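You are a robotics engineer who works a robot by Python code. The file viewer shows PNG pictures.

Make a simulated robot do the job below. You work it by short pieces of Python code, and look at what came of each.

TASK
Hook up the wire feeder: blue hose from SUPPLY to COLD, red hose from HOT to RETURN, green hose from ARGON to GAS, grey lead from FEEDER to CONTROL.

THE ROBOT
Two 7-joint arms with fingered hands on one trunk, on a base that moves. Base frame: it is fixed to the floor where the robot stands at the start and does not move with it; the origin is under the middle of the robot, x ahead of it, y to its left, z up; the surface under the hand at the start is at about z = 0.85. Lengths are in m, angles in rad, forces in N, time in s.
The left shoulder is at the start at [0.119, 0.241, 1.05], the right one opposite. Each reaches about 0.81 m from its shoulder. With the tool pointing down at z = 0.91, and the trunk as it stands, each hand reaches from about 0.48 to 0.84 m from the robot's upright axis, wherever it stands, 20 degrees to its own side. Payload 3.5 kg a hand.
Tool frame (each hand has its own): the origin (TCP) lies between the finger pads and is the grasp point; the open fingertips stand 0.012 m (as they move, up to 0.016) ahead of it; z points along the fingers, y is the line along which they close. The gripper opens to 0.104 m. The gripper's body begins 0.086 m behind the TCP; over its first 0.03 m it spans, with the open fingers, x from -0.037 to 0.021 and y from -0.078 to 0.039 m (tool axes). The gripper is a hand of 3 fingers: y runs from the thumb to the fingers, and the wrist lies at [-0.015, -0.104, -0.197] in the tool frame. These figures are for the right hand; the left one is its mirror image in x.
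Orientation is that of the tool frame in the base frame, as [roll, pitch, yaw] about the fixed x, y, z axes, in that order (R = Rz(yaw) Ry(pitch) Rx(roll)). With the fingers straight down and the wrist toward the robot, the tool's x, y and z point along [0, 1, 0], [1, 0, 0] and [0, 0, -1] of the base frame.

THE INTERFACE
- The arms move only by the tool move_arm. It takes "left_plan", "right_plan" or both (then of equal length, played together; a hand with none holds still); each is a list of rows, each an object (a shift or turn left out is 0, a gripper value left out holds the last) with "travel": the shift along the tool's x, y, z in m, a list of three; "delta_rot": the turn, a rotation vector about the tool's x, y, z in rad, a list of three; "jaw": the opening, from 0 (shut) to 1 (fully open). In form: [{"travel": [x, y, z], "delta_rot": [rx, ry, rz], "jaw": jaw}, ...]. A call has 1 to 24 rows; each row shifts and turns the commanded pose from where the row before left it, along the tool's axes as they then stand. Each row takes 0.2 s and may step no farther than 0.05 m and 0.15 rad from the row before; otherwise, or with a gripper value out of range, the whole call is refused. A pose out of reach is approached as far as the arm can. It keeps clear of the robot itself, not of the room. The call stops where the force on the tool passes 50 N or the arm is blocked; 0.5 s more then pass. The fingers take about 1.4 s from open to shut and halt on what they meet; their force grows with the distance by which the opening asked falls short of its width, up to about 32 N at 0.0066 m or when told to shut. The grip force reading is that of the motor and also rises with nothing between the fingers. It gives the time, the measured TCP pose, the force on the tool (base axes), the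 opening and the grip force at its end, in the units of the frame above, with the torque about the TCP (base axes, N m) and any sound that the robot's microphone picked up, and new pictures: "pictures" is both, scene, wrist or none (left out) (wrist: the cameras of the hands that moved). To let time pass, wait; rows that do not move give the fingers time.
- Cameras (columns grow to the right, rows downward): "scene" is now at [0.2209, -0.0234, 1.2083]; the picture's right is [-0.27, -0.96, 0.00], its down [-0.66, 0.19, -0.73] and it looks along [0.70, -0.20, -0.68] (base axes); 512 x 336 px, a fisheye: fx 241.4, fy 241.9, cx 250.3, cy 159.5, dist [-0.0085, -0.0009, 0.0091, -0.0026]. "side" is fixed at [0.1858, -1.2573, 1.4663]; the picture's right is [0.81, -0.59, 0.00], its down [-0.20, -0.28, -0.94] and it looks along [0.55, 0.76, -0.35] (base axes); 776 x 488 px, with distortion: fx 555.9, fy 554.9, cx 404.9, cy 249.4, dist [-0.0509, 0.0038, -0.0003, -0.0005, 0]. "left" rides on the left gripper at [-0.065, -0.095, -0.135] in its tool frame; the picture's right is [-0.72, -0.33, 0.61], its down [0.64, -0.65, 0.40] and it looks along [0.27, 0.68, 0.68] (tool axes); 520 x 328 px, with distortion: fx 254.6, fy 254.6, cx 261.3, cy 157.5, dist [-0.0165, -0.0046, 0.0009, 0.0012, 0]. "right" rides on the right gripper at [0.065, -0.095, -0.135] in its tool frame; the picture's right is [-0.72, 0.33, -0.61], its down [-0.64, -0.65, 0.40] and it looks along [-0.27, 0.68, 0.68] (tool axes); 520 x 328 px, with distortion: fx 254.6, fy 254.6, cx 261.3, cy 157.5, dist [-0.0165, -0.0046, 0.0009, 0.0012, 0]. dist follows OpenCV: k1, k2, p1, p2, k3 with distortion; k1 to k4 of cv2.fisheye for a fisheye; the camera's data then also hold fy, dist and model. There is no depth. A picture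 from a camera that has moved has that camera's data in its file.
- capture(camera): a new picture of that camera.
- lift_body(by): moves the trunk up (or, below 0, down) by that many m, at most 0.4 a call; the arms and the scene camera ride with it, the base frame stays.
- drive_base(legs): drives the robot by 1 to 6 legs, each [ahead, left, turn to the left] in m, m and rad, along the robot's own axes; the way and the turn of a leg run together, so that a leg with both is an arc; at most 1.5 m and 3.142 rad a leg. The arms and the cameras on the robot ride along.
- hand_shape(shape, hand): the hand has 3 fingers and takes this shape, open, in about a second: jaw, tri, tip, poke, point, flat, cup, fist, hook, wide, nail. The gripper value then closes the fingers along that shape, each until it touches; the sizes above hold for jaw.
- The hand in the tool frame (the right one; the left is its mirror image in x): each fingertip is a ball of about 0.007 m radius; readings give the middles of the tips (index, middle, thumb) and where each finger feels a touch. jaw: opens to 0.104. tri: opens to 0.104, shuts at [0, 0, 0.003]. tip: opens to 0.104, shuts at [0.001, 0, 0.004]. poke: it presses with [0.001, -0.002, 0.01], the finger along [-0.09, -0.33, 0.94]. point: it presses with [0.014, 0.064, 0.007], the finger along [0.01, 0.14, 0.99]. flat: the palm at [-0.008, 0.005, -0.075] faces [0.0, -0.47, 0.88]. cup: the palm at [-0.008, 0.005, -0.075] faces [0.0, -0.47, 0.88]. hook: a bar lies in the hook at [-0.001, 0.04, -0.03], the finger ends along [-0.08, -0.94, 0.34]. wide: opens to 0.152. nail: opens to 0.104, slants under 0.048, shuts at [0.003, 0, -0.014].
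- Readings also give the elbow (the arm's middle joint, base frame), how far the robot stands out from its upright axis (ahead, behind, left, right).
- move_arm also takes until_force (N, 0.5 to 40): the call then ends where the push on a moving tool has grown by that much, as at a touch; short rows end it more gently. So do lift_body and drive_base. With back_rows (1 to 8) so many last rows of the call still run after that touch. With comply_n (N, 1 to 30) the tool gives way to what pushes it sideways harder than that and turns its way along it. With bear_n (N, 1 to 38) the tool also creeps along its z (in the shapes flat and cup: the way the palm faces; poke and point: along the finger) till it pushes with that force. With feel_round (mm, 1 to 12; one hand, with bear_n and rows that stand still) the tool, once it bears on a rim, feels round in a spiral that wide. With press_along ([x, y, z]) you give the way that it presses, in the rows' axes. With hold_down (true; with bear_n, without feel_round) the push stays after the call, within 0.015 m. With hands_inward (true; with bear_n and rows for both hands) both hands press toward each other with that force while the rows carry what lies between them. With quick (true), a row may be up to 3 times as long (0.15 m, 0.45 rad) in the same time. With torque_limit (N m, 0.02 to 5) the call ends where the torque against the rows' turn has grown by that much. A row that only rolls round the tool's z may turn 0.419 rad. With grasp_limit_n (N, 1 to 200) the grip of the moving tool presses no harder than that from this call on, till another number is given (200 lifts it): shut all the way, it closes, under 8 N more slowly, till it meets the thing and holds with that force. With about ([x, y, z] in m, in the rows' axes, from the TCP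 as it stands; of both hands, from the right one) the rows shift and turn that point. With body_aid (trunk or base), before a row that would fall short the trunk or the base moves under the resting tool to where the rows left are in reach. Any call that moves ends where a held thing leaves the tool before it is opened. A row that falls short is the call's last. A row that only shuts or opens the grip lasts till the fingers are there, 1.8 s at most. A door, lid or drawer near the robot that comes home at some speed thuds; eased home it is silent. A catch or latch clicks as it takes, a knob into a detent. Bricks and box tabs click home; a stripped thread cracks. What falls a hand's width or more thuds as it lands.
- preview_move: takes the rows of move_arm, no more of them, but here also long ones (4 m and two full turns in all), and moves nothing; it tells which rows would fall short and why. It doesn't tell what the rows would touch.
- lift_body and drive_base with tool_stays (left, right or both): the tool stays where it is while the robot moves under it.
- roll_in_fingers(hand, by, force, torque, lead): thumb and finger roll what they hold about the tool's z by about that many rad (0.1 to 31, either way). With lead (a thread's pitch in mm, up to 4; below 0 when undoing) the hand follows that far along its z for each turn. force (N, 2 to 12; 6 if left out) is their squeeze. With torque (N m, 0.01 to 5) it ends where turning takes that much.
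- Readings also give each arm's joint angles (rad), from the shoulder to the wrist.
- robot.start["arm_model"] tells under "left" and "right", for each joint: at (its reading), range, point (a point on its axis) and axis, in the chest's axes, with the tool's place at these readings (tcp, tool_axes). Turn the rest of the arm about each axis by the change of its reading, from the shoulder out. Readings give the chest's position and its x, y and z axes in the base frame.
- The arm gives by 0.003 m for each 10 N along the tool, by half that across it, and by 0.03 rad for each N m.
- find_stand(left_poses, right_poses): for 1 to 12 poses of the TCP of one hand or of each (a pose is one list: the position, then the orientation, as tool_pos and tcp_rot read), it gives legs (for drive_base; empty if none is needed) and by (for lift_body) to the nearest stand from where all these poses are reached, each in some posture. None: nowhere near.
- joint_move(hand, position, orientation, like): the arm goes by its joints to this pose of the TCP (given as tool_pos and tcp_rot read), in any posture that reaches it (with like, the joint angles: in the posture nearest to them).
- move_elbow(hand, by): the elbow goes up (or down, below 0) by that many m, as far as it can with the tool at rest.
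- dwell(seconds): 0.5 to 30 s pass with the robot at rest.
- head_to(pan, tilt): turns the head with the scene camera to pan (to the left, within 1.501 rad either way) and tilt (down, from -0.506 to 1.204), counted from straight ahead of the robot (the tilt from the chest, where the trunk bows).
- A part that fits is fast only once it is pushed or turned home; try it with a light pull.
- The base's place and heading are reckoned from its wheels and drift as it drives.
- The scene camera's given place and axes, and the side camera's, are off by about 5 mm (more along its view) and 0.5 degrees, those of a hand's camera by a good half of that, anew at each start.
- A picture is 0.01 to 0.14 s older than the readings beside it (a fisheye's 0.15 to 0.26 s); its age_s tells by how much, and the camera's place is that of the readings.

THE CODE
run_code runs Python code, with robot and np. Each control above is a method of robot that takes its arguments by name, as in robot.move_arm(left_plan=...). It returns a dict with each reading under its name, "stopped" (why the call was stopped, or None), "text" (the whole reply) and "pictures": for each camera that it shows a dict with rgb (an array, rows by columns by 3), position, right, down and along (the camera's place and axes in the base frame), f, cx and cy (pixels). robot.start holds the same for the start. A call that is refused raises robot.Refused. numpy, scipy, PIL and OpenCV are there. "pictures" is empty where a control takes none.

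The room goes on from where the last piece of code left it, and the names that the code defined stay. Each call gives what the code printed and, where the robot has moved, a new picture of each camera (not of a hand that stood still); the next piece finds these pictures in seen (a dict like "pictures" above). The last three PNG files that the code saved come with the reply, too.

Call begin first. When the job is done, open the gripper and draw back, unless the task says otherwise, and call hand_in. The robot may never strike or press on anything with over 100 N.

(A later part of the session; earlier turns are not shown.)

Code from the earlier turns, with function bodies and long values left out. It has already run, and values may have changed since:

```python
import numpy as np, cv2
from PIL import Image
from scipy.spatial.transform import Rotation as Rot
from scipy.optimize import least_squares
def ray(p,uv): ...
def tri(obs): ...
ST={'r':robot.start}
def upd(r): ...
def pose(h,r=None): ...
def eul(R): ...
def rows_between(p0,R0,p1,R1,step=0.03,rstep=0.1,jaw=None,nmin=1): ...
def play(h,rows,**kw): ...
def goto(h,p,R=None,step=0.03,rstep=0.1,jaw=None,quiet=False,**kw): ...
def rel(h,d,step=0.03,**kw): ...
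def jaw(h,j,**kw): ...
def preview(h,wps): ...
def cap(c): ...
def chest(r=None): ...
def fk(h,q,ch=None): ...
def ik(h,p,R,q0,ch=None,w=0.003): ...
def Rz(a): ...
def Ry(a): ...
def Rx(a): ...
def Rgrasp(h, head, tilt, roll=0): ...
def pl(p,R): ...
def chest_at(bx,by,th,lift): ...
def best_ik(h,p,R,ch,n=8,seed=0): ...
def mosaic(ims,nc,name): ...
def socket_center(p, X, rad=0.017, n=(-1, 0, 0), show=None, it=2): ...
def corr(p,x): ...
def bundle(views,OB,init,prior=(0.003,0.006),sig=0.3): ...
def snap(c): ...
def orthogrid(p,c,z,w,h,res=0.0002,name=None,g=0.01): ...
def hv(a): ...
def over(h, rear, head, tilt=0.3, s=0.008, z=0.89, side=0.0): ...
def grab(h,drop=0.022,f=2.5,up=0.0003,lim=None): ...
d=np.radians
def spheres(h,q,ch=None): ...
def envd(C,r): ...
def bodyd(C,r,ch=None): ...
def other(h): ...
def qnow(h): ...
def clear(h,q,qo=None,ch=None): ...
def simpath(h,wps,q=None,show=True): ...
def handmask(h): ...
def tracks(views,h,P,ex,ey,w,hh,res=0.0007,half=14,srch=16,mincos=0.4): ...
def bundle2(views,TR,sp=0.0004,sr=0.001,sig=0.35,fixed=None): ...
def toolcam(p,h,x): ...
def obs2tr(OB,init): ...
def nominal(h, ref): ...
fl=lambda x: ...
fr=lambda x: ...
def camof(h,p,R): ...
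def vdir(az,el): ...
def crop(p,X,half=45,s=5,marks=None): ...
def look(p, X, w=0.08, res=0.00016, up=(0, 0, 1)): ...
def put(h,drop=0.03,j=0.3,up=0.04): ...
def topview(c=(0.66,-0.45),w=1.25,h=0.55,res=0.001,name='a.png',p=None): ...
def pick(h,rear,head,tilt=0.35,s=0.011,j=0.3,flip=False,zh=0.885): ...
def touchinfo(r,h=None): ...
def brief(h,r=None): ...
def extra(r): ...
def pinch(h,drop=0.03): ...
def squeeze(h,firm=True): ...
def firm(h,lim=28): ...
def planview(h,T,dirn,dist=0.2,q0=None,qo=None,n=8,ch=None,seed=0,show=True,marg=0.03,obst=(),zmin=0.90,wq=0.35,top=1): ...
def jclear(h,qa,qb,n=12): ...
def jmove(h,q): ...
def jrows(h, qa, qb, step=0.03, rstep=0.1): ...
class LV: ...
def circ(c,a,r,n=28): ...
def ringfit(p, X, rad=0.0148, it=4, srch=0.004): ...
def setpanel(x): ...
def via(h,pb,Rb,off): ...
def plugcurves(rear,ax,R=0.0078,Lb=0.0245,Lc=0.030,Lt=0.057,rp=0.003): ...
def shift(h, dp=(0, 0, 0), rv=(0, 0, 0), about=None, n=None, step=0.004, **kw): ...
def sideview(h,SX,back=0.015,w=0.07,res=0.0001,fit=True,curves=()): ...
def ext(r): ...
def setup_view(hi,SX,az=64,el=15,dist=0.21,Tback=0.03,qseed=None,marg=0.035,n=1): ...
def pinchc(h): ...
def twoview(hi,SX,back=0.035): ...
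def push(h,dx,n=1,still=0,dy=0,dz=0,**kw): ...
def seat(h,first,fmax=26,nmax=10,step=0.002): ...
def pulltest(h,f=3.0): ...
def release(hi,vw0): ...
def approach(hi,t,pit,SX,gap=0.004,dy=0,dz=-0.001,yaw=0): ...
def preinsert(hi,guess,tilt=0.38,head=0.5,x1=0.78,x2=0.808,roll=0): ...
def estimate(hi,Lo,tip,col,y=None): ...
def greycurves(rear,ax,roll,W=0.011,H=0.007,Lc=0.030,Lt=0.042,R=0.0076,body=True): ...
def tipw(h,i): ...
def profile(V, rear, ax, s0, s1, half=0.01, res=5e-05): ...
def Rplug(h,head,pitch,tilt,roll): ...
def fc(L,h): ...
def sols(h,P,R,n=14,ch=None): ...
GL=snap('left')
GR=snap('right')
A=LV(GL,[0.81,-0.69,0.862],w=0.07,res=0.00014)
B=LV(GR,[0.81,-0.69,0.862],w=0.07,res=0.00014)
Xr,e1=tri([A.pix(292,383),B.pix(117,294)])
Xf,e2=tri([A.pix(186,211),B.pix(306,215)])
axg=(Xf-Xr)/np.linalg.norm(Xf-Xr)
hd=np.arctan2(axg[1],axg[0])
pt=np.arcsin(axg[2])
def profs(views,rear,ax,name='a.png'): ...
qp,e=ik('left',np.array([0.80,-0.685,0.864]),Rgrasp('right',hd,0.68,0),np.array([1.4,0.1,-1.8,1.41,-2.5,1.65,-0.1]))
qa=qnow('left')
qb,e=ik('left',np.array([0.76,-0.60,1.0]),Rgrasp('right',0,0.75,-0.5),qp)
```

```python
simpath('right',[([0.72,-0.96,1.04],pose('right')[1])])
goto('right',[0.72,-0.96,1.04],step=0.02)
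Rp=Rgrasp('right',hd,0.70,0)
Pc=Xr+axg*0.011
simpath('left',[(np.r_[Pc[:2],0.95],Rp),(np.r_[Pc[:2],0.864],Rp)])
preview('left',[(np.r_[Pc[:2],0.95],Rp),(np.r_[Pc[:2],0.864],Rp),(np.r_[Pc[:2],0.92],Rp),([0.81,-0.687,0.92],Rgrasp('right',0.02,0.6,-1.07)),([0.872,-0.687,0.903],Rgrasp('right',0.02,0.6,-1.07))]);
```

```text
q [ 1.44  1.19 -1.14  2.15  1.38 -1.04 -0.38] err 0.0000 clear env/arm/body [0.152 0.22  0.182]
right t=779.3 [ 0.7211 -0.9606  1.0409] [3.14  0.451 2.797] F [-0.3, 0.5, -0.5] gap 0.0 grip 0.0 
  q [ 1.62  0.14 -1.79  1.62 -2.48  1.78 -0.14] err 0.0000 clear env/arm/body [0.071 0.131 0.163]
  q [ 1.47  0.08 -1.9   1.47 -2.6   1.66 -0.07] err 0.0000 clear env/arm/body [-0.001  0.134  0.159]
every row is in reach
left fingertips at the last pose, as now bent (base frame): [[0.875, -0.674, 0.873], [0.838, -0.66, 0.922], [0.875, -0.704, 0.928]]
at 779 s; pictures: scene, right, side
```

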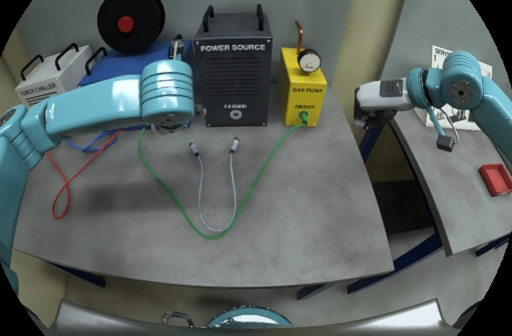

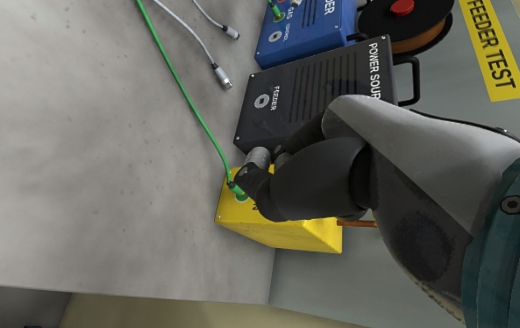

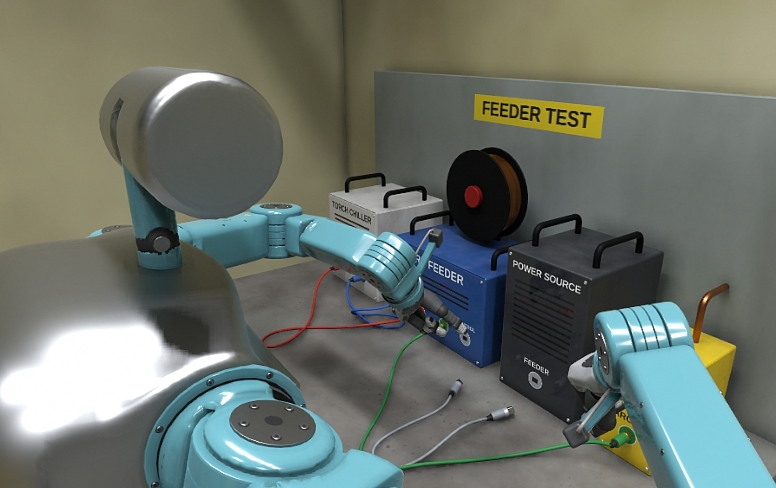

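```python
goto('left',np.r_[Pc[:2],0.95],Rp,step=0.02,jaw=0.3)
P=np.r_[Pc[:2],0.89]-(Rp@np.array([0,0,0.0035]))*[1,1,0]
goto('left',P,Rp,step=0.015);print(qnow('left').round(2),pinchc('left'),Pc)
GL=snap('left');GR=snap('right')
A=LV(GL,Pc+[0.005,0,0.005],w=0.08,res=0.00016);B=LV(GR,Pc+[0.005,0,0.01],w=0.08,res=0.00016)
cv=greycurves(Xr,axg,d(61),W=0.012,H=0.0077)
Image.fromarray(np.hstack([A.img(cv+fc(A,'left')),B.img(cv+fc(B,'left'))])).save('a.png')
```

```text
left t=781.0 [ 0.8036 -0.6822  0.947 ] [3.135 0.697 2.833] F [0.3, -0.1, 1.4] gap 0.0297 grip 0.0 
left t=782.3 [ 0.8025 -0.6841  0.8917] [-3.135  0.701  2.834] F [0.0, -0.4, 0.5] gap 0.0298 grip 0.0 
[ 1.57  0.09 -1.94  1.53 -2.5   1.66 -0.04] [ 0.8043 -0.6856  0.8895] [ 0.8035 -0.6834  0.8588]
at 782 s; pictures: scene, left, side, a.png
```

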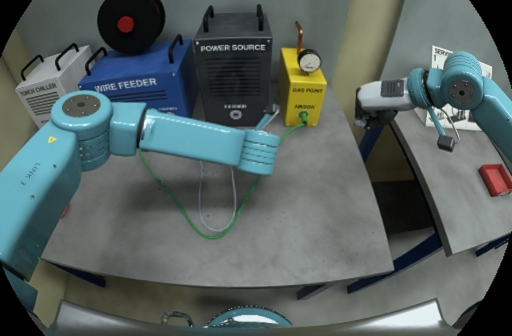

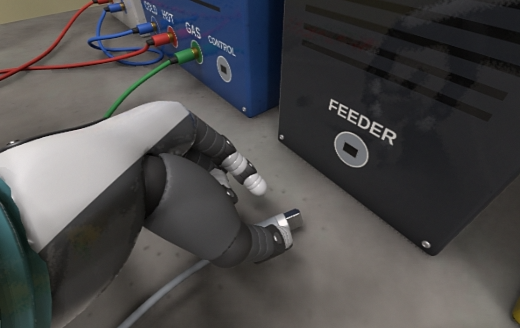

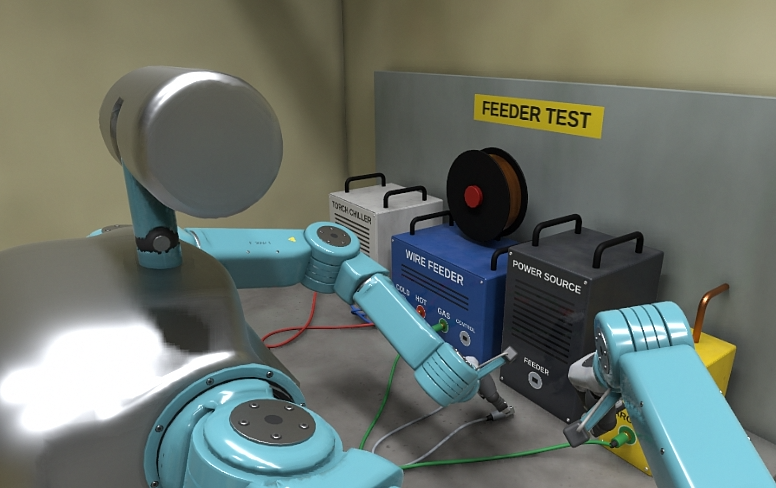

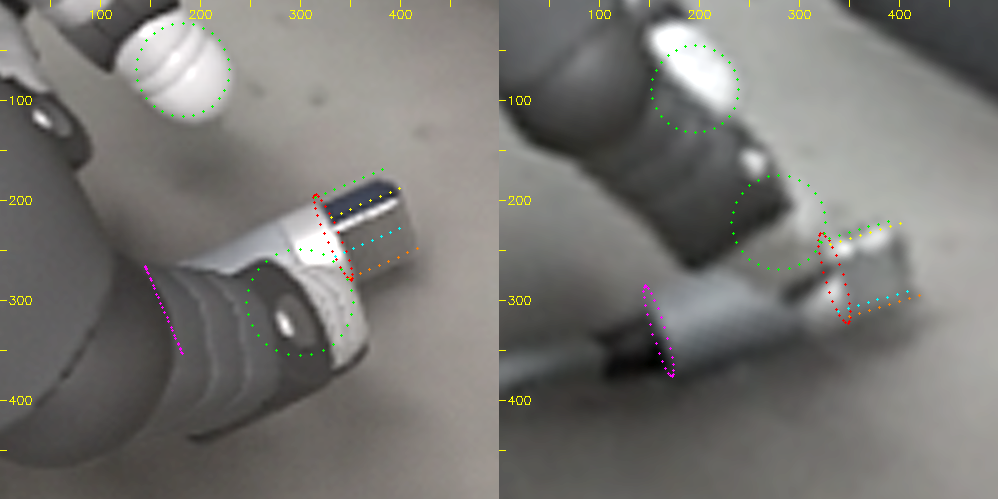

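```python
ok=pinch('left',0.035);print(ok,pinchc('left'))
GL=snap('left');GR=snap('right')
A=LV(GL,Pc+[0.012,0,0.0],w=0.08,res=0.00016);B=LV(GR,Pc+[0.005,0,0.0],w=0.08,res=0.00016)
Image.fromarray(np.hstack([A.img(cv+fc(A,'left')),B.img(cv+fc(B,'left'))])).save('a.png')
```

```text
>> stopped in row 12 (left hand): force
left t=785.4 [ 0.8011 -0.6834  0.8631] [-3.135  0.701  2.834] F [0.6, -0.2, 0.2] gap 0.0311 grip 0.1 STOP
    ['left_touch: [-, -, [0.0043, -0.0254, 0.0116]]']
   grip [5.9, 6.2] gap 0.0143 tips [-0.0012, 0.0112, 0.0038] [0.0001, -0.0153, 0.002]
left t=787.8 [ 0.8011 -0.6835  0.8629] [-3.135  0.701  2.834] F [-0.1, -0.3, 0.6] gap 0.0143 grip 6.2 
    ['left_touch: [[-0.0019, 0.0067, 0.0038], -, [0.0002, -0.0086, 0.0036]]']
True [ 0.8026 -0.6862  0.861 ]
at 788 s; pictures: scene, left, side, a.png
```

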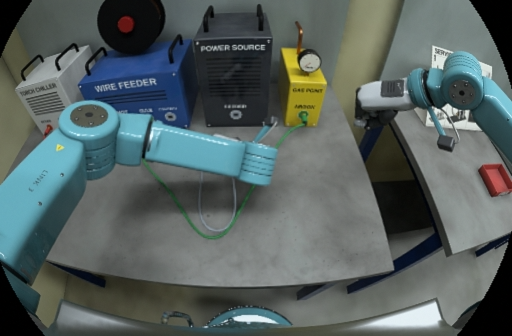

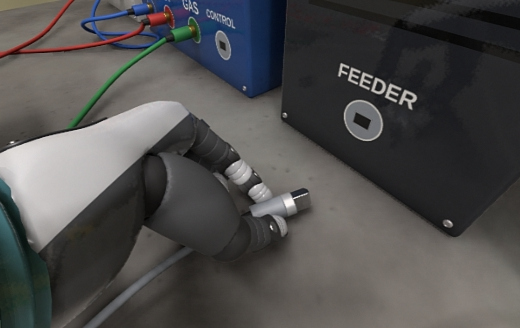

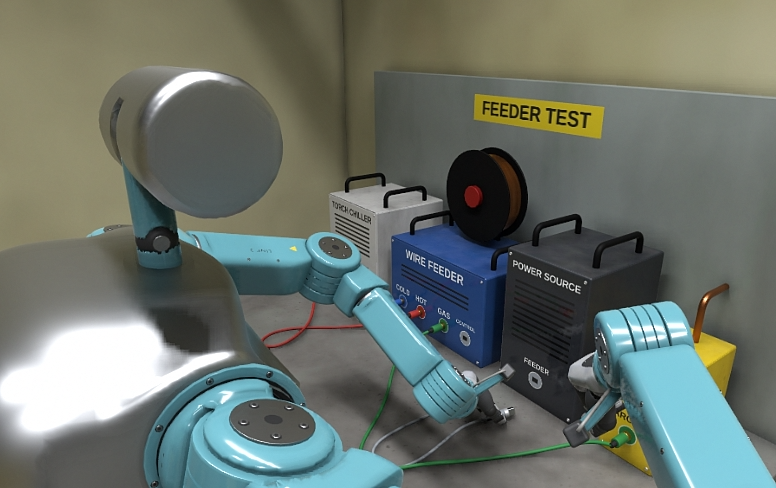

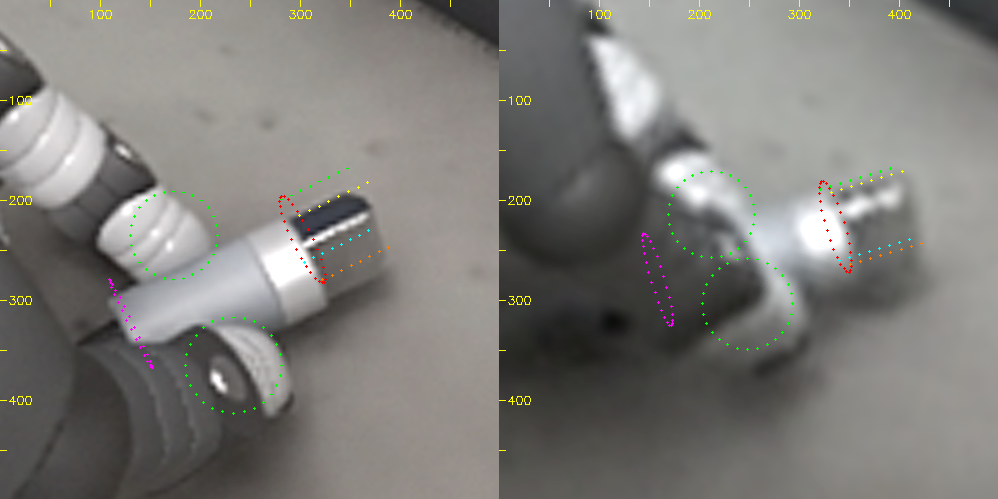

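```python
firm('left',26)
shift('left',[0,0,0.035],step=0.005)
Rt=Rgrasp('right',d(1.3),0.60,-1.1)
goto('left',[0.81,-0.686,0.905],Rt,step=0.01,rstep=0.07);touchinfo(ST['r'],'left');print(qnow('left').round(2),np.round(clear('left',qnow('left')),3))
GL=snap('left');GR=snap('right');pc=pinchc('left')
A=LV(GL,pc+[0.012,0,0.0],w=0.08,res=0.00016);B=LV(GR,pc+[0.012,0,0.0],w=0.08,res=0.00016)
cv=greycurves(pc-hv(d(1.3))*0.011,hv(d(1.3)),0,W=0.012,H=0.0077)
Image.fromarray(np.hstack([A.img(cv),B.img(cv)])).save('a.png')
```

```text
firm 11.8 gap 0.0097 tips [-0.0012, 0.0112, 0.0038] [-0.0003, -0.0146, 0.0032]
    ['left_touch: [[0.0005, 0.0056, 0.0041], -, [-0.0003, -0.0087, 0.0031]]']
left t=790.3 [ 0.801 -0.682  0.897] [-3.137  0.701  2.834] F [-0.2, -0.4, -0.4] gap 0.0092 grip 12.2 
left t=794.1 [ 0.81   -0.6863  0.9043] [-1.966  0.262 -2.568] F [0.5, -0.5, 0.4] gap 0.0107 grip 12.3 
    ['left_touch: [[-0.0008, 0.0054, 0.0042], -, [-0.0004, -0.0105, 0.0037]]']
[ 1.34  0.53 -1.5   1.68 -2.25  1.01  0.18] [0.031 0.263 0.199]
at 794 s; pictures: scene, left, side, a.png
```

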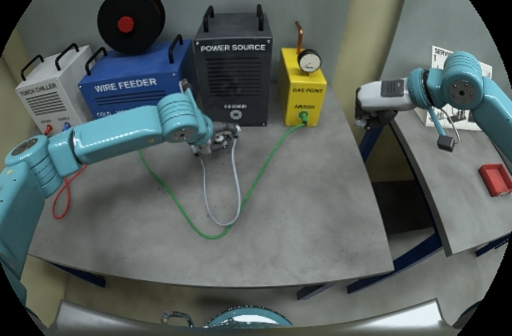

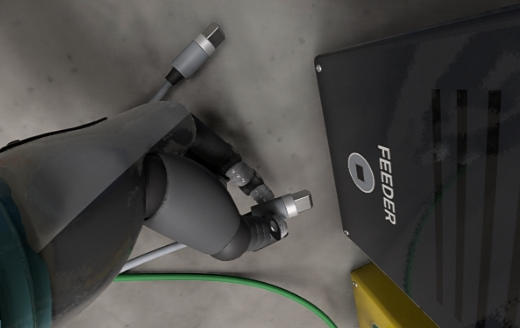

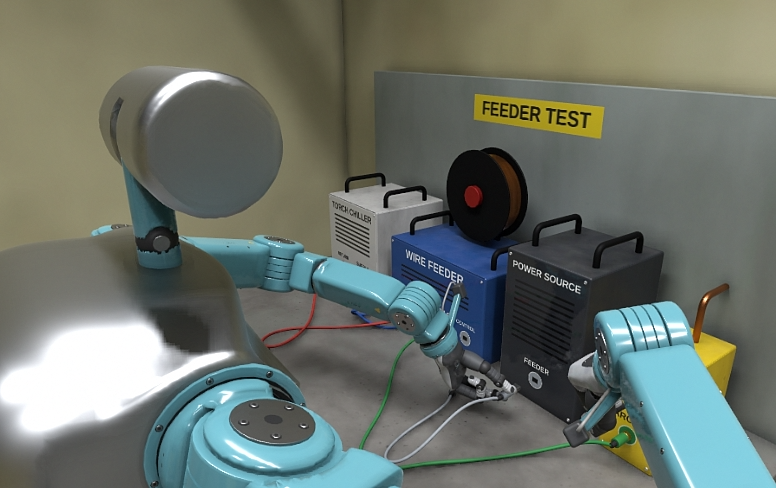

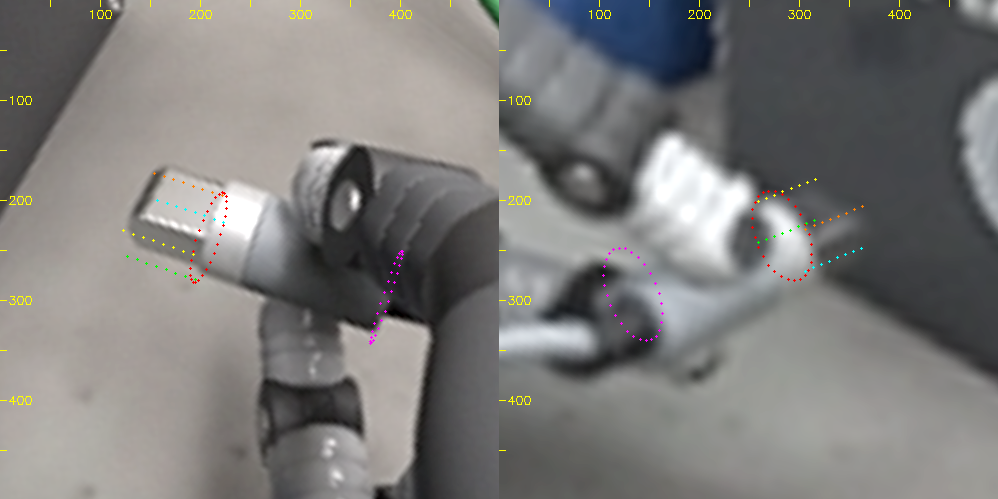

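```python
u=ringfit(GL,[0.891,-0.685,0.8995],rad=0.0155,srch=0.008);u=ringfit(GL,u[1],rad=0.0155);print(u)
u2=ringfit(GR,u[1],rad=0.0155,srch=0.006);u2=ringfit(GR,u2[1],rad=0.0155);print(u2)
SX,res=tri([(GL,u[0]),(GR,u2[0])]);print(SX,res)
p_,R_=pose('left');qf,_=ik('left',p_+[0.058,0,0],R_,qnow('left'));print(np.round(clear('left',qf),3),envd(*spheres('left',qf))[:7].round(3))
qs=np.array([1.1,0.3,-1.2,1.5,-0.3,0.05,-0.35])
for dist in (0.19,0.22):
    p,R,q=planview('right',SX-[0.02,0,0],vdir(-64,14),dist,q0=qs,qo=qf,n=2,marg=0.035,wq=0.3)
    print(np.round(clear('right',q),3))
p0=p+[-0.08,-0.12,0.02];q0,e=ik('right',p0,R,q);print(q0.round(2),e,jclear('right',qnow('right'),q0),jclear('right',q0,q))
qa=qnow('right');print([fk('right',qa+(q0-qa)*t_)[0].round(2).tolist() for t_ in np.linspace(0,1,6)])
```

```text
(array([359.5816, 172.4103]), array([ 0.891, -0.688,  0.898]), 0.015338796384323589, 50)
(array([261.2691, 100.752 ]), array([ 0.891 , -0.6846,  0.8971]), 0.014708042194803435, 49)
[ 0.8899 -0.6871  0.8994] [-0.2 -0.1  0.5  0.3]
[0.006 0.27  0.201] [0.006 0.019 0.049 0.074 0.101 0.024 0.065]
view 0.3 q [ 0.99  0.52 -1.09  1.54 -0.27  0.27 -0.47] tcp [ 0.84  -0.715  1.036] dist 0.204 az -62 el 14 pix [92. 57.] clear [0.04  0.035 0.197]
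[0.04  0.052 0.197]
view 0.0 q [ 0.99  0.55 -1.13  1.6  -0.44  0.15 -0.5 ] tcp [ 0.839 -0.722  1.024] dist 0.218 az -64 el 14 pix [149.  58.] clear [0.04  0.036 0.197]
[0.04  0.053 0.197]
[ 0.71  0.98 -0.89  2.   -0.34  0.22 -0.53] 4.285439064774255e-05 [0.059 0.153 0.203] [0.04  0.053 0.197]
[[0.72, -0.96, 1.04], [0.78, -0.95, 1.05], [0.82, -0.93, 1.07], [0.82, -0.91, 1.08], [0.8, -0.88, 1.07], [0.76, -0.84, 1.04]]
at 794 s; pictures: none, as the robot has not moved
```

```python
vw=(p,R,q);vw0=(p0,R,q0)
jmove('right',vw0[2]);goto('right',*vw[:2],step=0.02)
shift('left',[0.025,0,0],step=0.005)
GL=snap('left');GR=snap('right');pc=pinchc('left')
u=ringfit(GL,SX,rad=0.0155);u2=ringfit(GR,SX,rad=0.0155);print(u,u2)
SX,res=tri([(GL,u[0]),(GR,u2[0])]);print(SX,res,pc)
A=LV(GL,SX-[0.025,0,0],w=0.085,res=0.00012,hh=0.06);B=LV(GR,SX-[0.025,0,0],w=0.085,res=0.00012,hh=0.06)
Image.fromarray(np.hstack([A.img(),B.img()])).save('a.png')
```

```text
right t=796.8 [ 0.7598 -0.8421  1.0432] [-0.766  1.227 -0.355] F [-0.1, 0.4, 0.2] gap 0.0 grip 0.0 
   q [0.689, 0.979, -0.867, 2.007, -0.382, 0.218, -0.487]
right t=798.8 [ 0.8388 -0.7227  1.0237] [-0.777  1.223 -0.365] F [-0.5, -0.4, 0.6] gap 0.0 grip 0.1 
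left t=800.1 [ 0.8348 -0.687   0.903 ] [-1.966  0.262 -2.572] F [0.3, 0.5, 0.1] gap 0.0114 grip 11.7 
(array([329.7883, 182.5284]), array([ 0.8899, -0.6882,  0.8977]), 0.015393768651848312, 41) (array([131.1112,  70.012 ]), array([ 0.8899, -0.6857,  0.8985]), 0.015683872894876116, 84)
[ 0.8891 -0.6874  0.899 ] [-0.2 -0.  -0.1  0.2] [ 0.8381 -0.6897  0.9039]
at 800 s; pictures: scene, right, left, side, a.png
```

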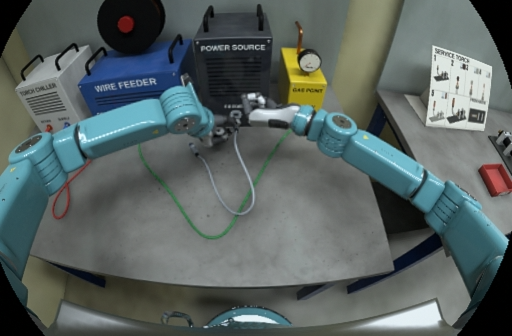

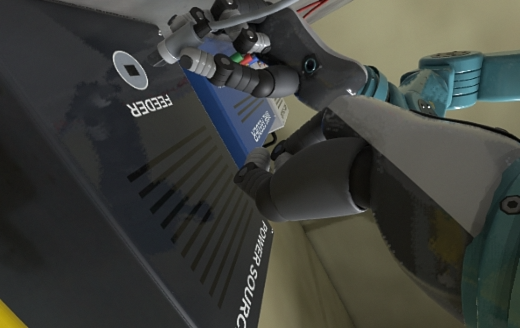

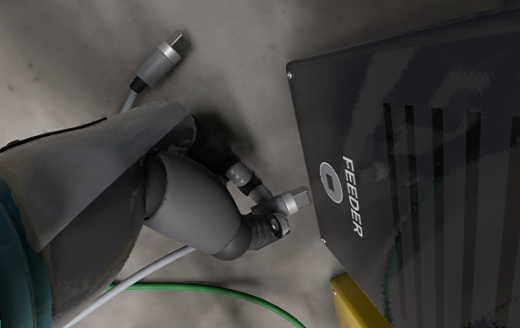

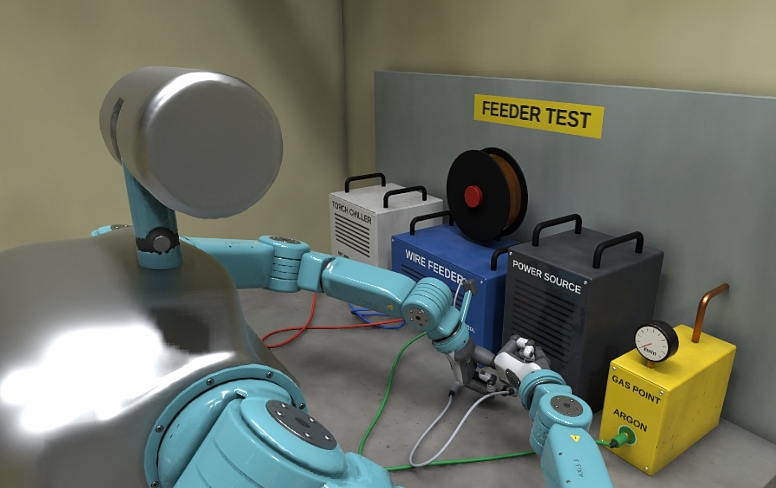

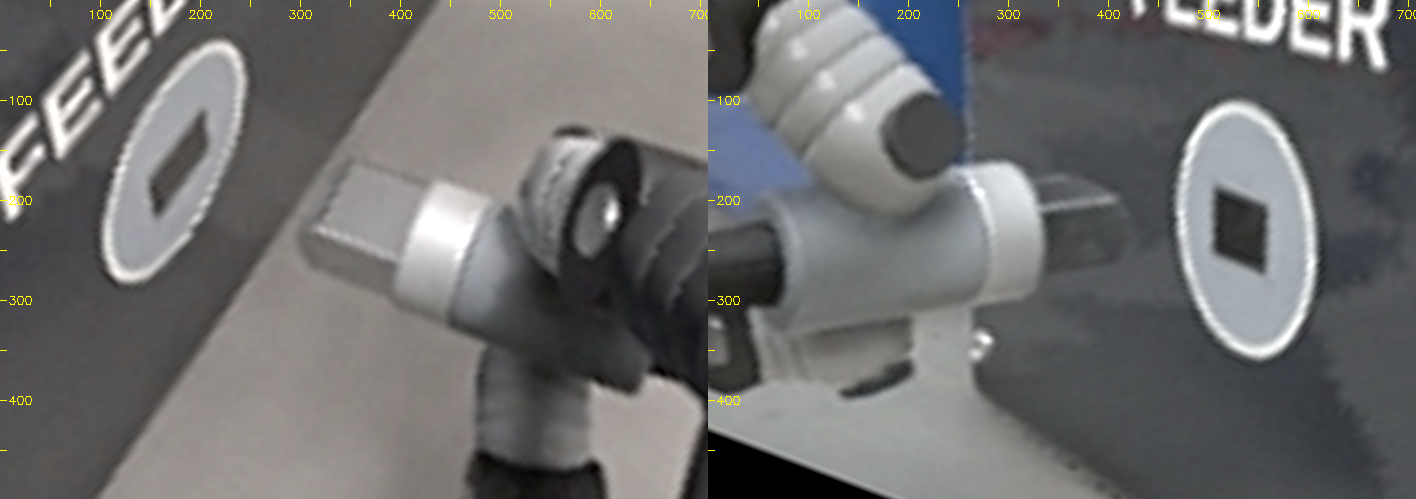

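```python
def gframe(x):
    hd_,pt_,ro=x[3:6];Rm=Rz(hd_)@Ry(-pt_)@Rx(ro);return x[:3],Rm   # origin: collar front centre
def fitgrey(obs,x0,W=0.0118,H=0.0077,Rb=0.0077):
    # obs: (LV,kind,(u,v)); kind: (sy,sz) tip edge | 'c' cylinder silhouette | ('r',s) point on the rim at axial s
    def f(x):
        O,Rm=gframe(x);ax=Rm[:,0];out=[]
        for L,k,uv in obs:
            V,px=L.pix(*uv);dv=ray(V,px);c=V['position'];n=np.cross(dv,ax);n/=np.linalg.norm(n)
            if k=='c': out.append(abs((O-c)@n)-Rb)
            elif k[0]=='r':
                C=circ(O+ax*k[1],ax,Rb,180)-c;out.append(np.linalg.norm(C-np.outer(C@dv,dv),axis=1).min())
            else: out.append((O+Rm@[0,k[0]*W/2,k[1]*H/2]-c)@n)
        return np.array(out)*1000
    s=least_squares(f,x0,x_scale=[.001]*3+[.03]*3,loss='soft_l1',f_scale=0.4);x=s.x
    print('collar',x[:3],'head/pitch/roll',np.degrees(x[3:]).round(1),'res',s.fun.round(1));return x
def gcv(x):
    O,Rm=gframe(x);return greycurves(O-Rm[:,0]*0.030,Rm[:,0],x[5],W=0.0118,H=0.0077,R=0.0077)
obs=[(A,'c',(436,181)),(A,'c',(488,200)),(A,'c',(398,300)),(A,'c',(500,340)),(A,'c',(630,390)),(A,(1,1),(315,230)),(A,(1,1),(395,258)),(A,(-1,1),(358,159)),(A,(-1,1),(425,183)),(A,(1,-1),(322,267)),(A,(1,-1),(390,290)),(A,('r',0),(405,240)),
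(B,'c',(295,160)),(B,'c',(255,166)),(B,'c',(300,301)),(B,'c',(190,315)),(B,'c',(85,330)),(B,'c',(70,194)),(B,(-1,1),(337,209)),(B,(-1,1),(400,201)),(B,(1,1),(335,178)),(B,(1,1),(368,174)),(B,(-1,-1),(340,274)),(B,(-1,-1),(392,267)),(B,('r',0),(337,235)),(B,('r',-0.03),(80,265))]
xg=fitgrey(obs,np.r_[pc+[0.019,0,-0.002],0,0,0]);print(SX)
Image.fromarray(np.hstack([A.img(gcv(xg)),B.img(gcv(xg))])).save('a.png')
```

```text
collar [ 0.8563 -0.6901  0.9029] head/pitch/roll [ 6.8 -0.2  3.6] res [-0.3 -0.4 -0.4 -0.3 -0.2  0.2  0.   0.3  0.3 -0.3 -0.6  0.6  0.4  0.3  0.5  0.1 -0.1 -0.4  0.1  0.   0.   0.  -0.1 -0.2  0.1  1. ]
[ 0.8891 -0.6874  0.899 ]
at 800 s; pictures: a.png
```

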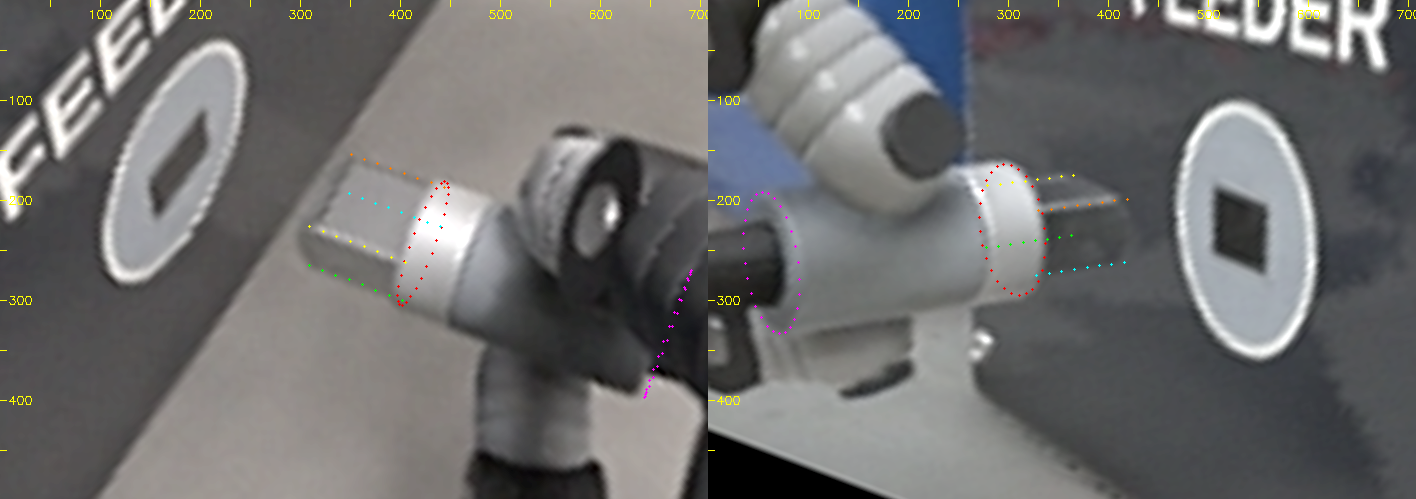

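```python
def gapproach(h,x,SX,gap=0.003,head=d(1.3)):
    O,Rm=gframe(x);t=O+Rm[:,0]*0.012
    rv=Rot.from_matrix(Rz(head)@Rm.T).as_rotvec();dp=SX-hv(head)*gap-t;print('move',dp,np.degrees(rv))
    shift(h,[0.2*dp[0],dp[1],dp[2]],rv,about=t)
    shift(h,[0.8*dp[0],0,0],step=0.002,until_force=2)
def gviews(SX,x=None,back=0.018,fit=True):
    GL=snap('left');GR=snap('right')
    if fit:
        u=ringfit(GL,SX,rad=0.0155,srch=0.003);u2=ringfit(GR,SX,rad=0.0155,srch=0.003);X,res=tri([(GL,u[0]),(GR,u2[0])]);print('socket',X,res,u[3],u2[3])
    else: X=SX
    A=LV(GL,SX-[back,0,0],w=0.07,res=0.0001,hh=0.05);B=LV(GR,SX-[back,0,0],w=0.07,res=0.0001,hh=0.05)
    cv=gcv(np.r_[X-hv(d(1.3))*0.015,d(1.3),0,0]) if x is None else gcv(x)
    Image.fromarray(np.hstack([A.img(cv),B.img(cv)])).save('a.png');return A,B,X
gapproach('left',xg,SX)
A,B,X=gviews(SX)
```

```text
move [ 0.0179  0.0013 -0.0038] [-3.5933 -0.439  -5.5231]
left t=801.1 [ 0.8398 -0.6828  0.9003] [-1.908  0.231 -2.654] F [0.0, 0.2, 1.4] gap 0.0108 grip 11.9 
left t=803.3 [ 0.8517 -0.6822  0.9012] [-1.909  0.232 -2.654] F [0.3, 0.0, -0.1] gap 0.0108 grip 11.4 
socket [ 0.8893 -0.6868  0.8988] [-0. -0. -0.  0.] 30 72
at 804 s; pictures: scene, left, side, a.png
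```

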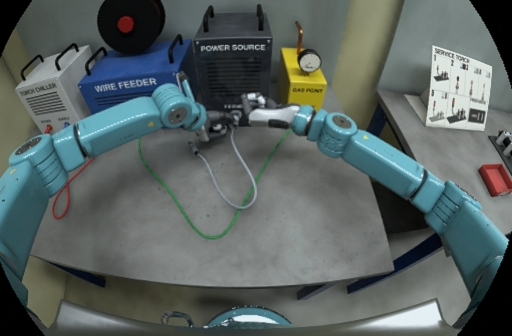

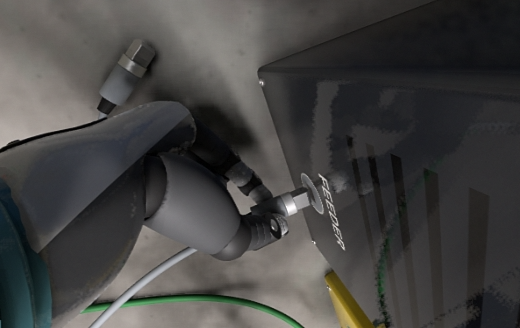

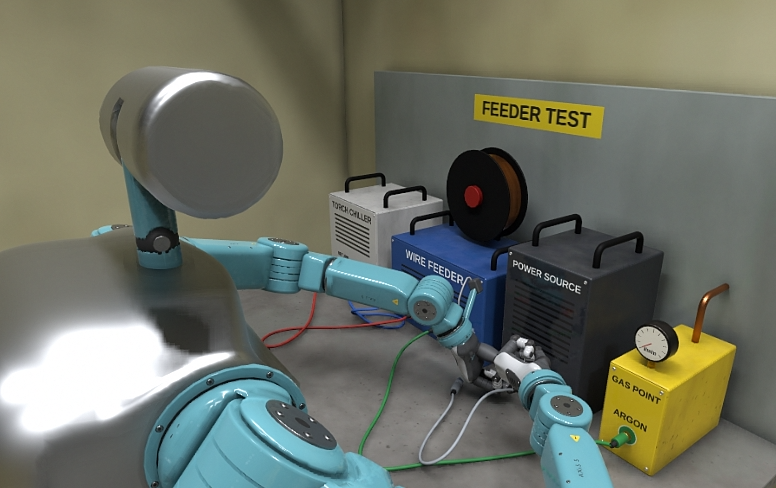

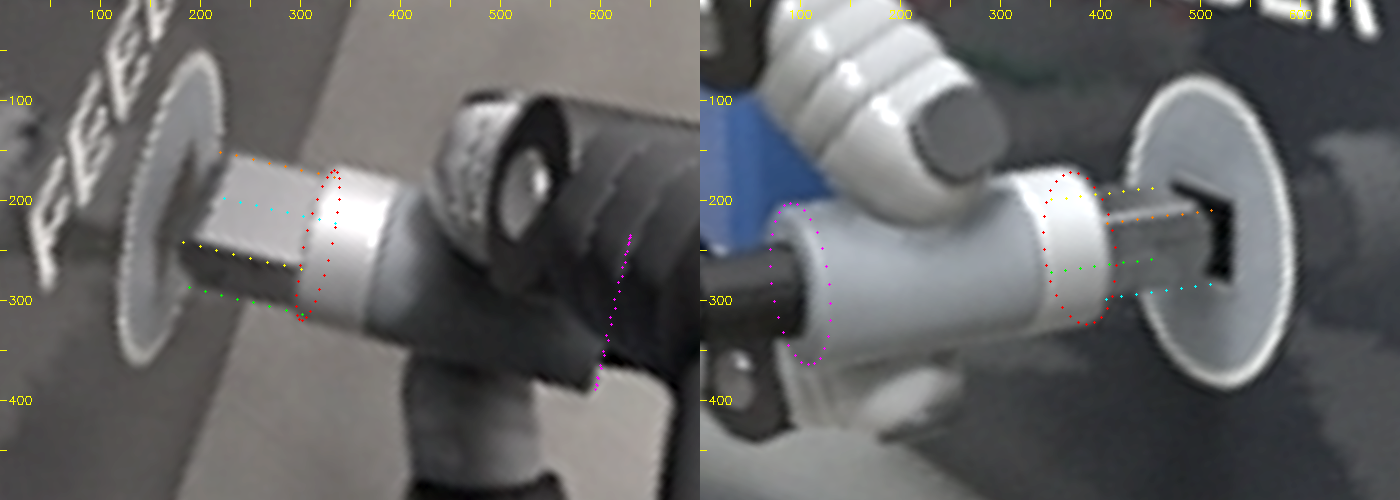

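```python
r=shift('left',hv(d(1.3))*0.009+[0,0,-0.0002],step=0.001,until_force=2.5);print(r['stopped'])
A,B,X=gviews(X,np.r_[X-hv(d(1.3))*0.008,d(1.3),0,0],fit=False)
```

```text
>> stopped in row 7 (left hand): force
left t=805.4 [ 0.8554 -0.6825  0.898 ] [-1.911  0.229 -2.657] F [-3.4, -1.0, -2.2] gap 0.0102 grip 15.5 STOP
stopped in row 7 (left hand): the force on the tool changed by as much as was asked; the commanded pose now lies on the row's line, as far along as the tool got
at 806 s; pictures: scene, side, a.png
```

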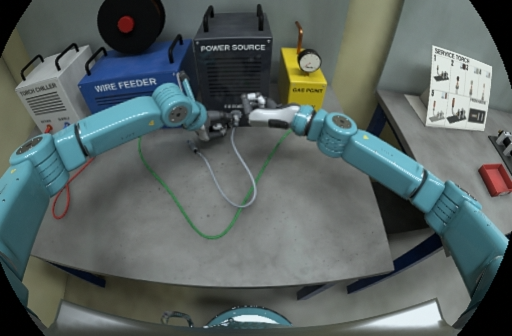

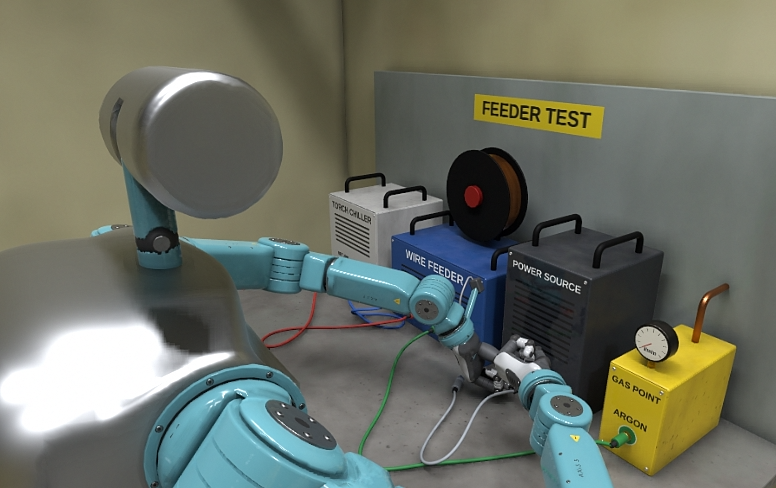

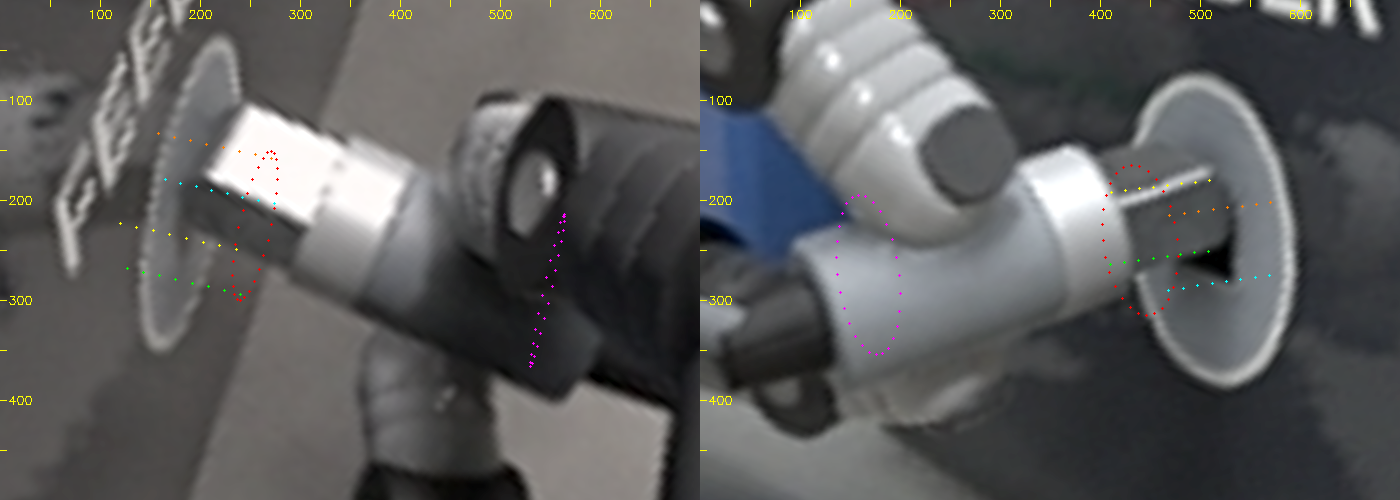

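```python
touchinfo(ST['r'],'left');print(ST['r']['left_fingertips'])
r=shift('left',-hv(d(1.3))*0.008,step=0.002);touchinfo(r,'left');print(r['left_fingertips'])
A,B,X2=gviews(X,np.r_[X-hv(d(1.3))*0.02,d(1.3),0,0],fit=True,back=0.024)
```

```text
['left_touch: [[-0.004, 0.0066, 0.0046], -, [-0.0003, -0.0088, 0.004]]']
[[-0.0053, 0.0116, 0.0045], [0.0093, -0.0017, -0.0589], [-0.0004, -0.0135, 0.0024]]
left t=808.5 [ 0.8479 -0.6824  0.9013] [-1.91   0.231 -2.657] F [0.4, 0.0, 0.2] gap 0.0104 grip 11.8 
    ['left_touch: [[-0.0013, 0.0062, 0.0028], -, [-0.0016, -0.0089, 0.0049]]']
[[-0.0017, 0.0104, 0.0035], [0.0072, -0.0023, -0.0585], [-0.0023, -0.0142, 0.0029]]
socket [ 0.8889 -0.6868  0.8987] [ 0.3  0.1  0.2 -0.3] 28 73
at 809 s; pictures: scene, left, side, a.png
```

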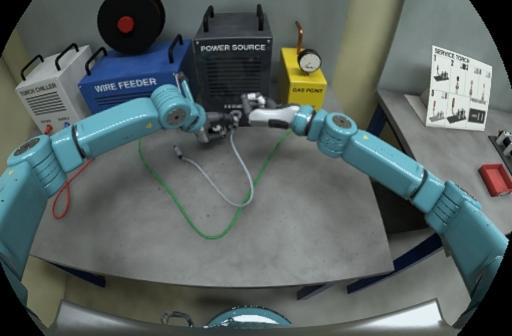

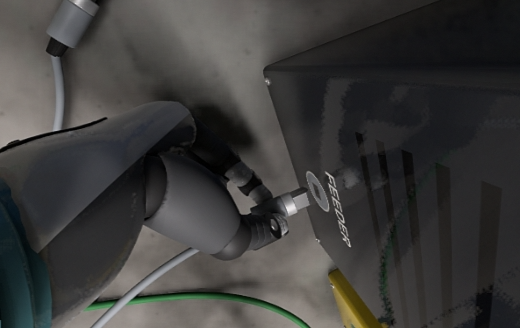

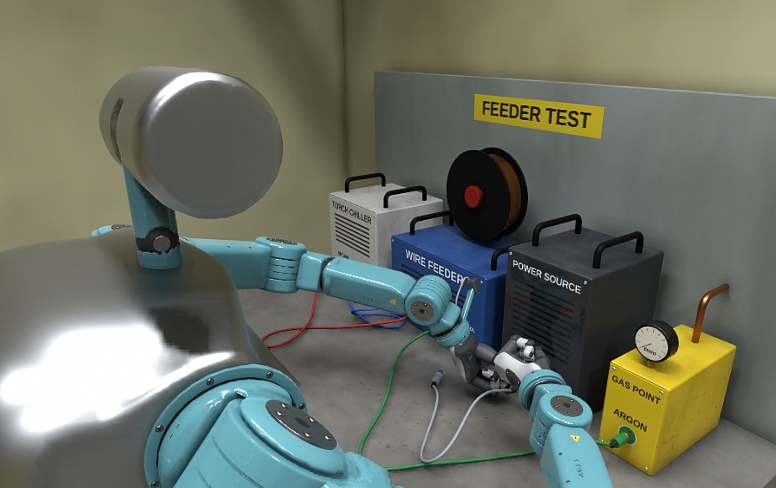

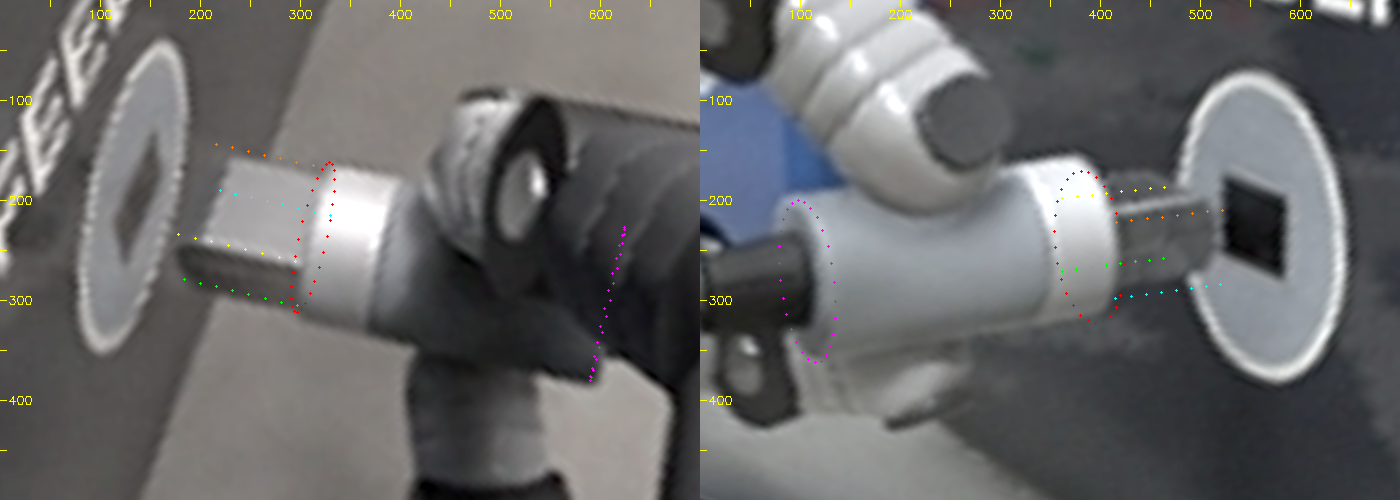

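```python
obs=[(A,'c',(338,166)),(A,'c',(398,177)),(A,'c',(305,318)),(A,'c',(400,342)),(A,'c',(585,382)),(A,(1,1),(203,248)),(A,(1,1),(296,267)),(A,(-1,1),(232,156)),(A,(-1,1),(310,174)),(A,(1,-1),(200,285)),(A,(1,-1),(292,304)),(A,('r',0),(306,240)),
(B,'c',(365,155)),(B,'c',(295,168)),(B,'c',(105,194)),(B,'c',(385,313)),(B,'c',(340,320)),(B,'c',(135,353)),(B,(-1,1),(420,211)),(B,(-1,1),(488,199)),(B,(1,1),(412,178)),(B,(1,1),(460,171)),(B,(-1,-1),(420,285)),(B,(-1,-1),(495,273)),(B,('r',0),(417,240)),(B,('r',-0.03),(127,280))]
xg=fitgrey(obs,np.r_[X-hv(d(1.3))*0.02,0,0,0])
XS,res=tri([A.pix(136,202),B.pix(553.5,227)]);print(XS,res,A.to(X2),B.to(X2))
def slot(X,W=0.0128,H=0.0084):
    n=np.array([-np.sin(d(1.3)),np.cos(d(1.3)),0]);t=np.linspace(-1,1,9)[:,None];z=np.array([0,0,1.])
    return [(np.r_[X+t*n*W/2+z*H/2,X+t*n*W/2-z*H/2,X+t*z*H/2+n*W/2,X+t*z*H/2-n*W/2],(255,0,0)),(circ(X,hv(d(1.3)),0.0153,40),(255,0,0))]
Image.fromarray(np.hstack([A.img(gcv(xg)+slot(XS)),B.img(gcv(xg)+slot(XS))])).save('a.png')
```

```text
collar [ 0.8687 -0.686   0.8997] head/pitch/roll [2.8 1.  0.6] res [ 0.2  0.3 -0.1  0.2  0.1  0.3  0.2  0.3  0.5 -0.4 -0.5  0.2  0.5  0.1 -0.1  0.1  0.1  0.  -0.2  0.   0.   0.1 -0.1 -0.1  0.3  0.1]
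[ 0.8884 -0.6866  0.8985] [ 0.5  0.1  0.3 -0.5] [[129.8905 196.0328]] [[554.3993 227.7906]]
at 809 s; pictures: a.png
```

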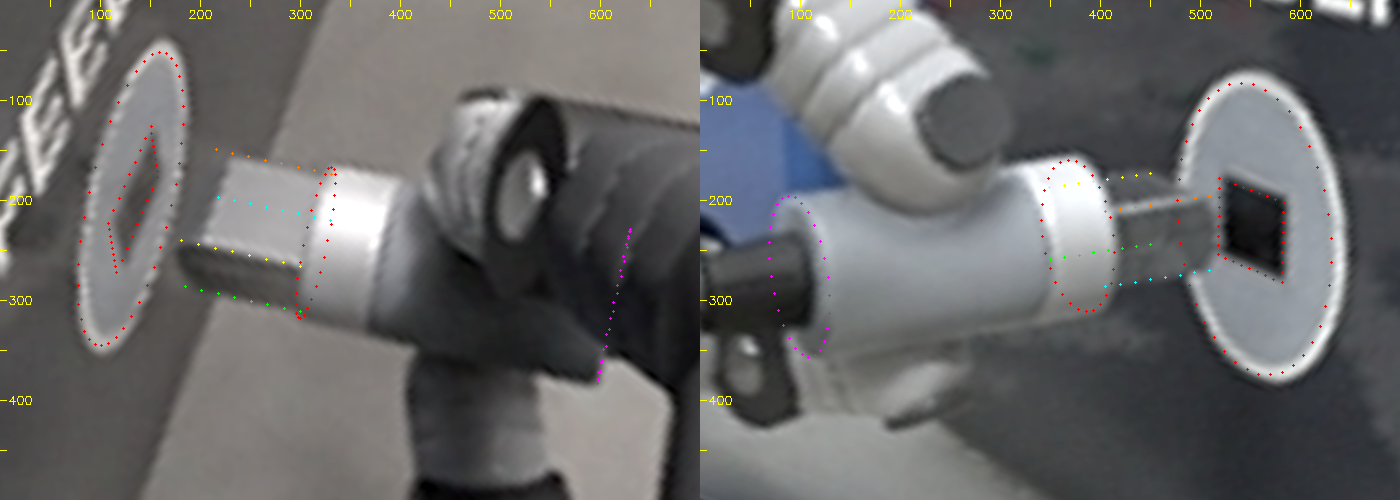

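```python
O,Rm=gframe(xg);t=O+Rm[:,0]*0.012
shift('left',[0.001,-0.0013,-0.0016],[0,d(2.5),d(-1.5)],about=t)
r=shift('left',hv(d(1.3))*0.005,step=0.001,until_force=1.5)
GL=snap('left');GR=snap('right')
def gshow(X,gap,name='a.png'):
    global A,B
    GL=snap('left');GR=snap('right')
    A=LV(GL,X-[0.012,0,0],w=0.056,res=0.00008,hh=0.04);B=LV(GR,X-[0.012,0,0],w=0.056,res=0.00008,hh=0.04)
    cv=gcv(np.r_[X-hv(d(1.3))*(0.012+gap),d(1.3),0,0])+slot(X)
    Image.fromarray(np.hstack([A.img(cv),B.img(cv)])).save(name)
gshow(XS,0.0017)
```

```text
left t=809.6 [ 0.8493 -0.6831  0.9001] [-1.926  0.195 -2.679] F [0.0, -0.5, -0.4] gap 0.011 grip 11.4 
left t=811.0 [ 0.8555 -0.6825  0.8994] [-1.926  0.194 -2.684] F [0.2, 0.4, -0.1] gap 0.011 grip 10.9
at 811 s; pictures: scene, left, side, a.png
```

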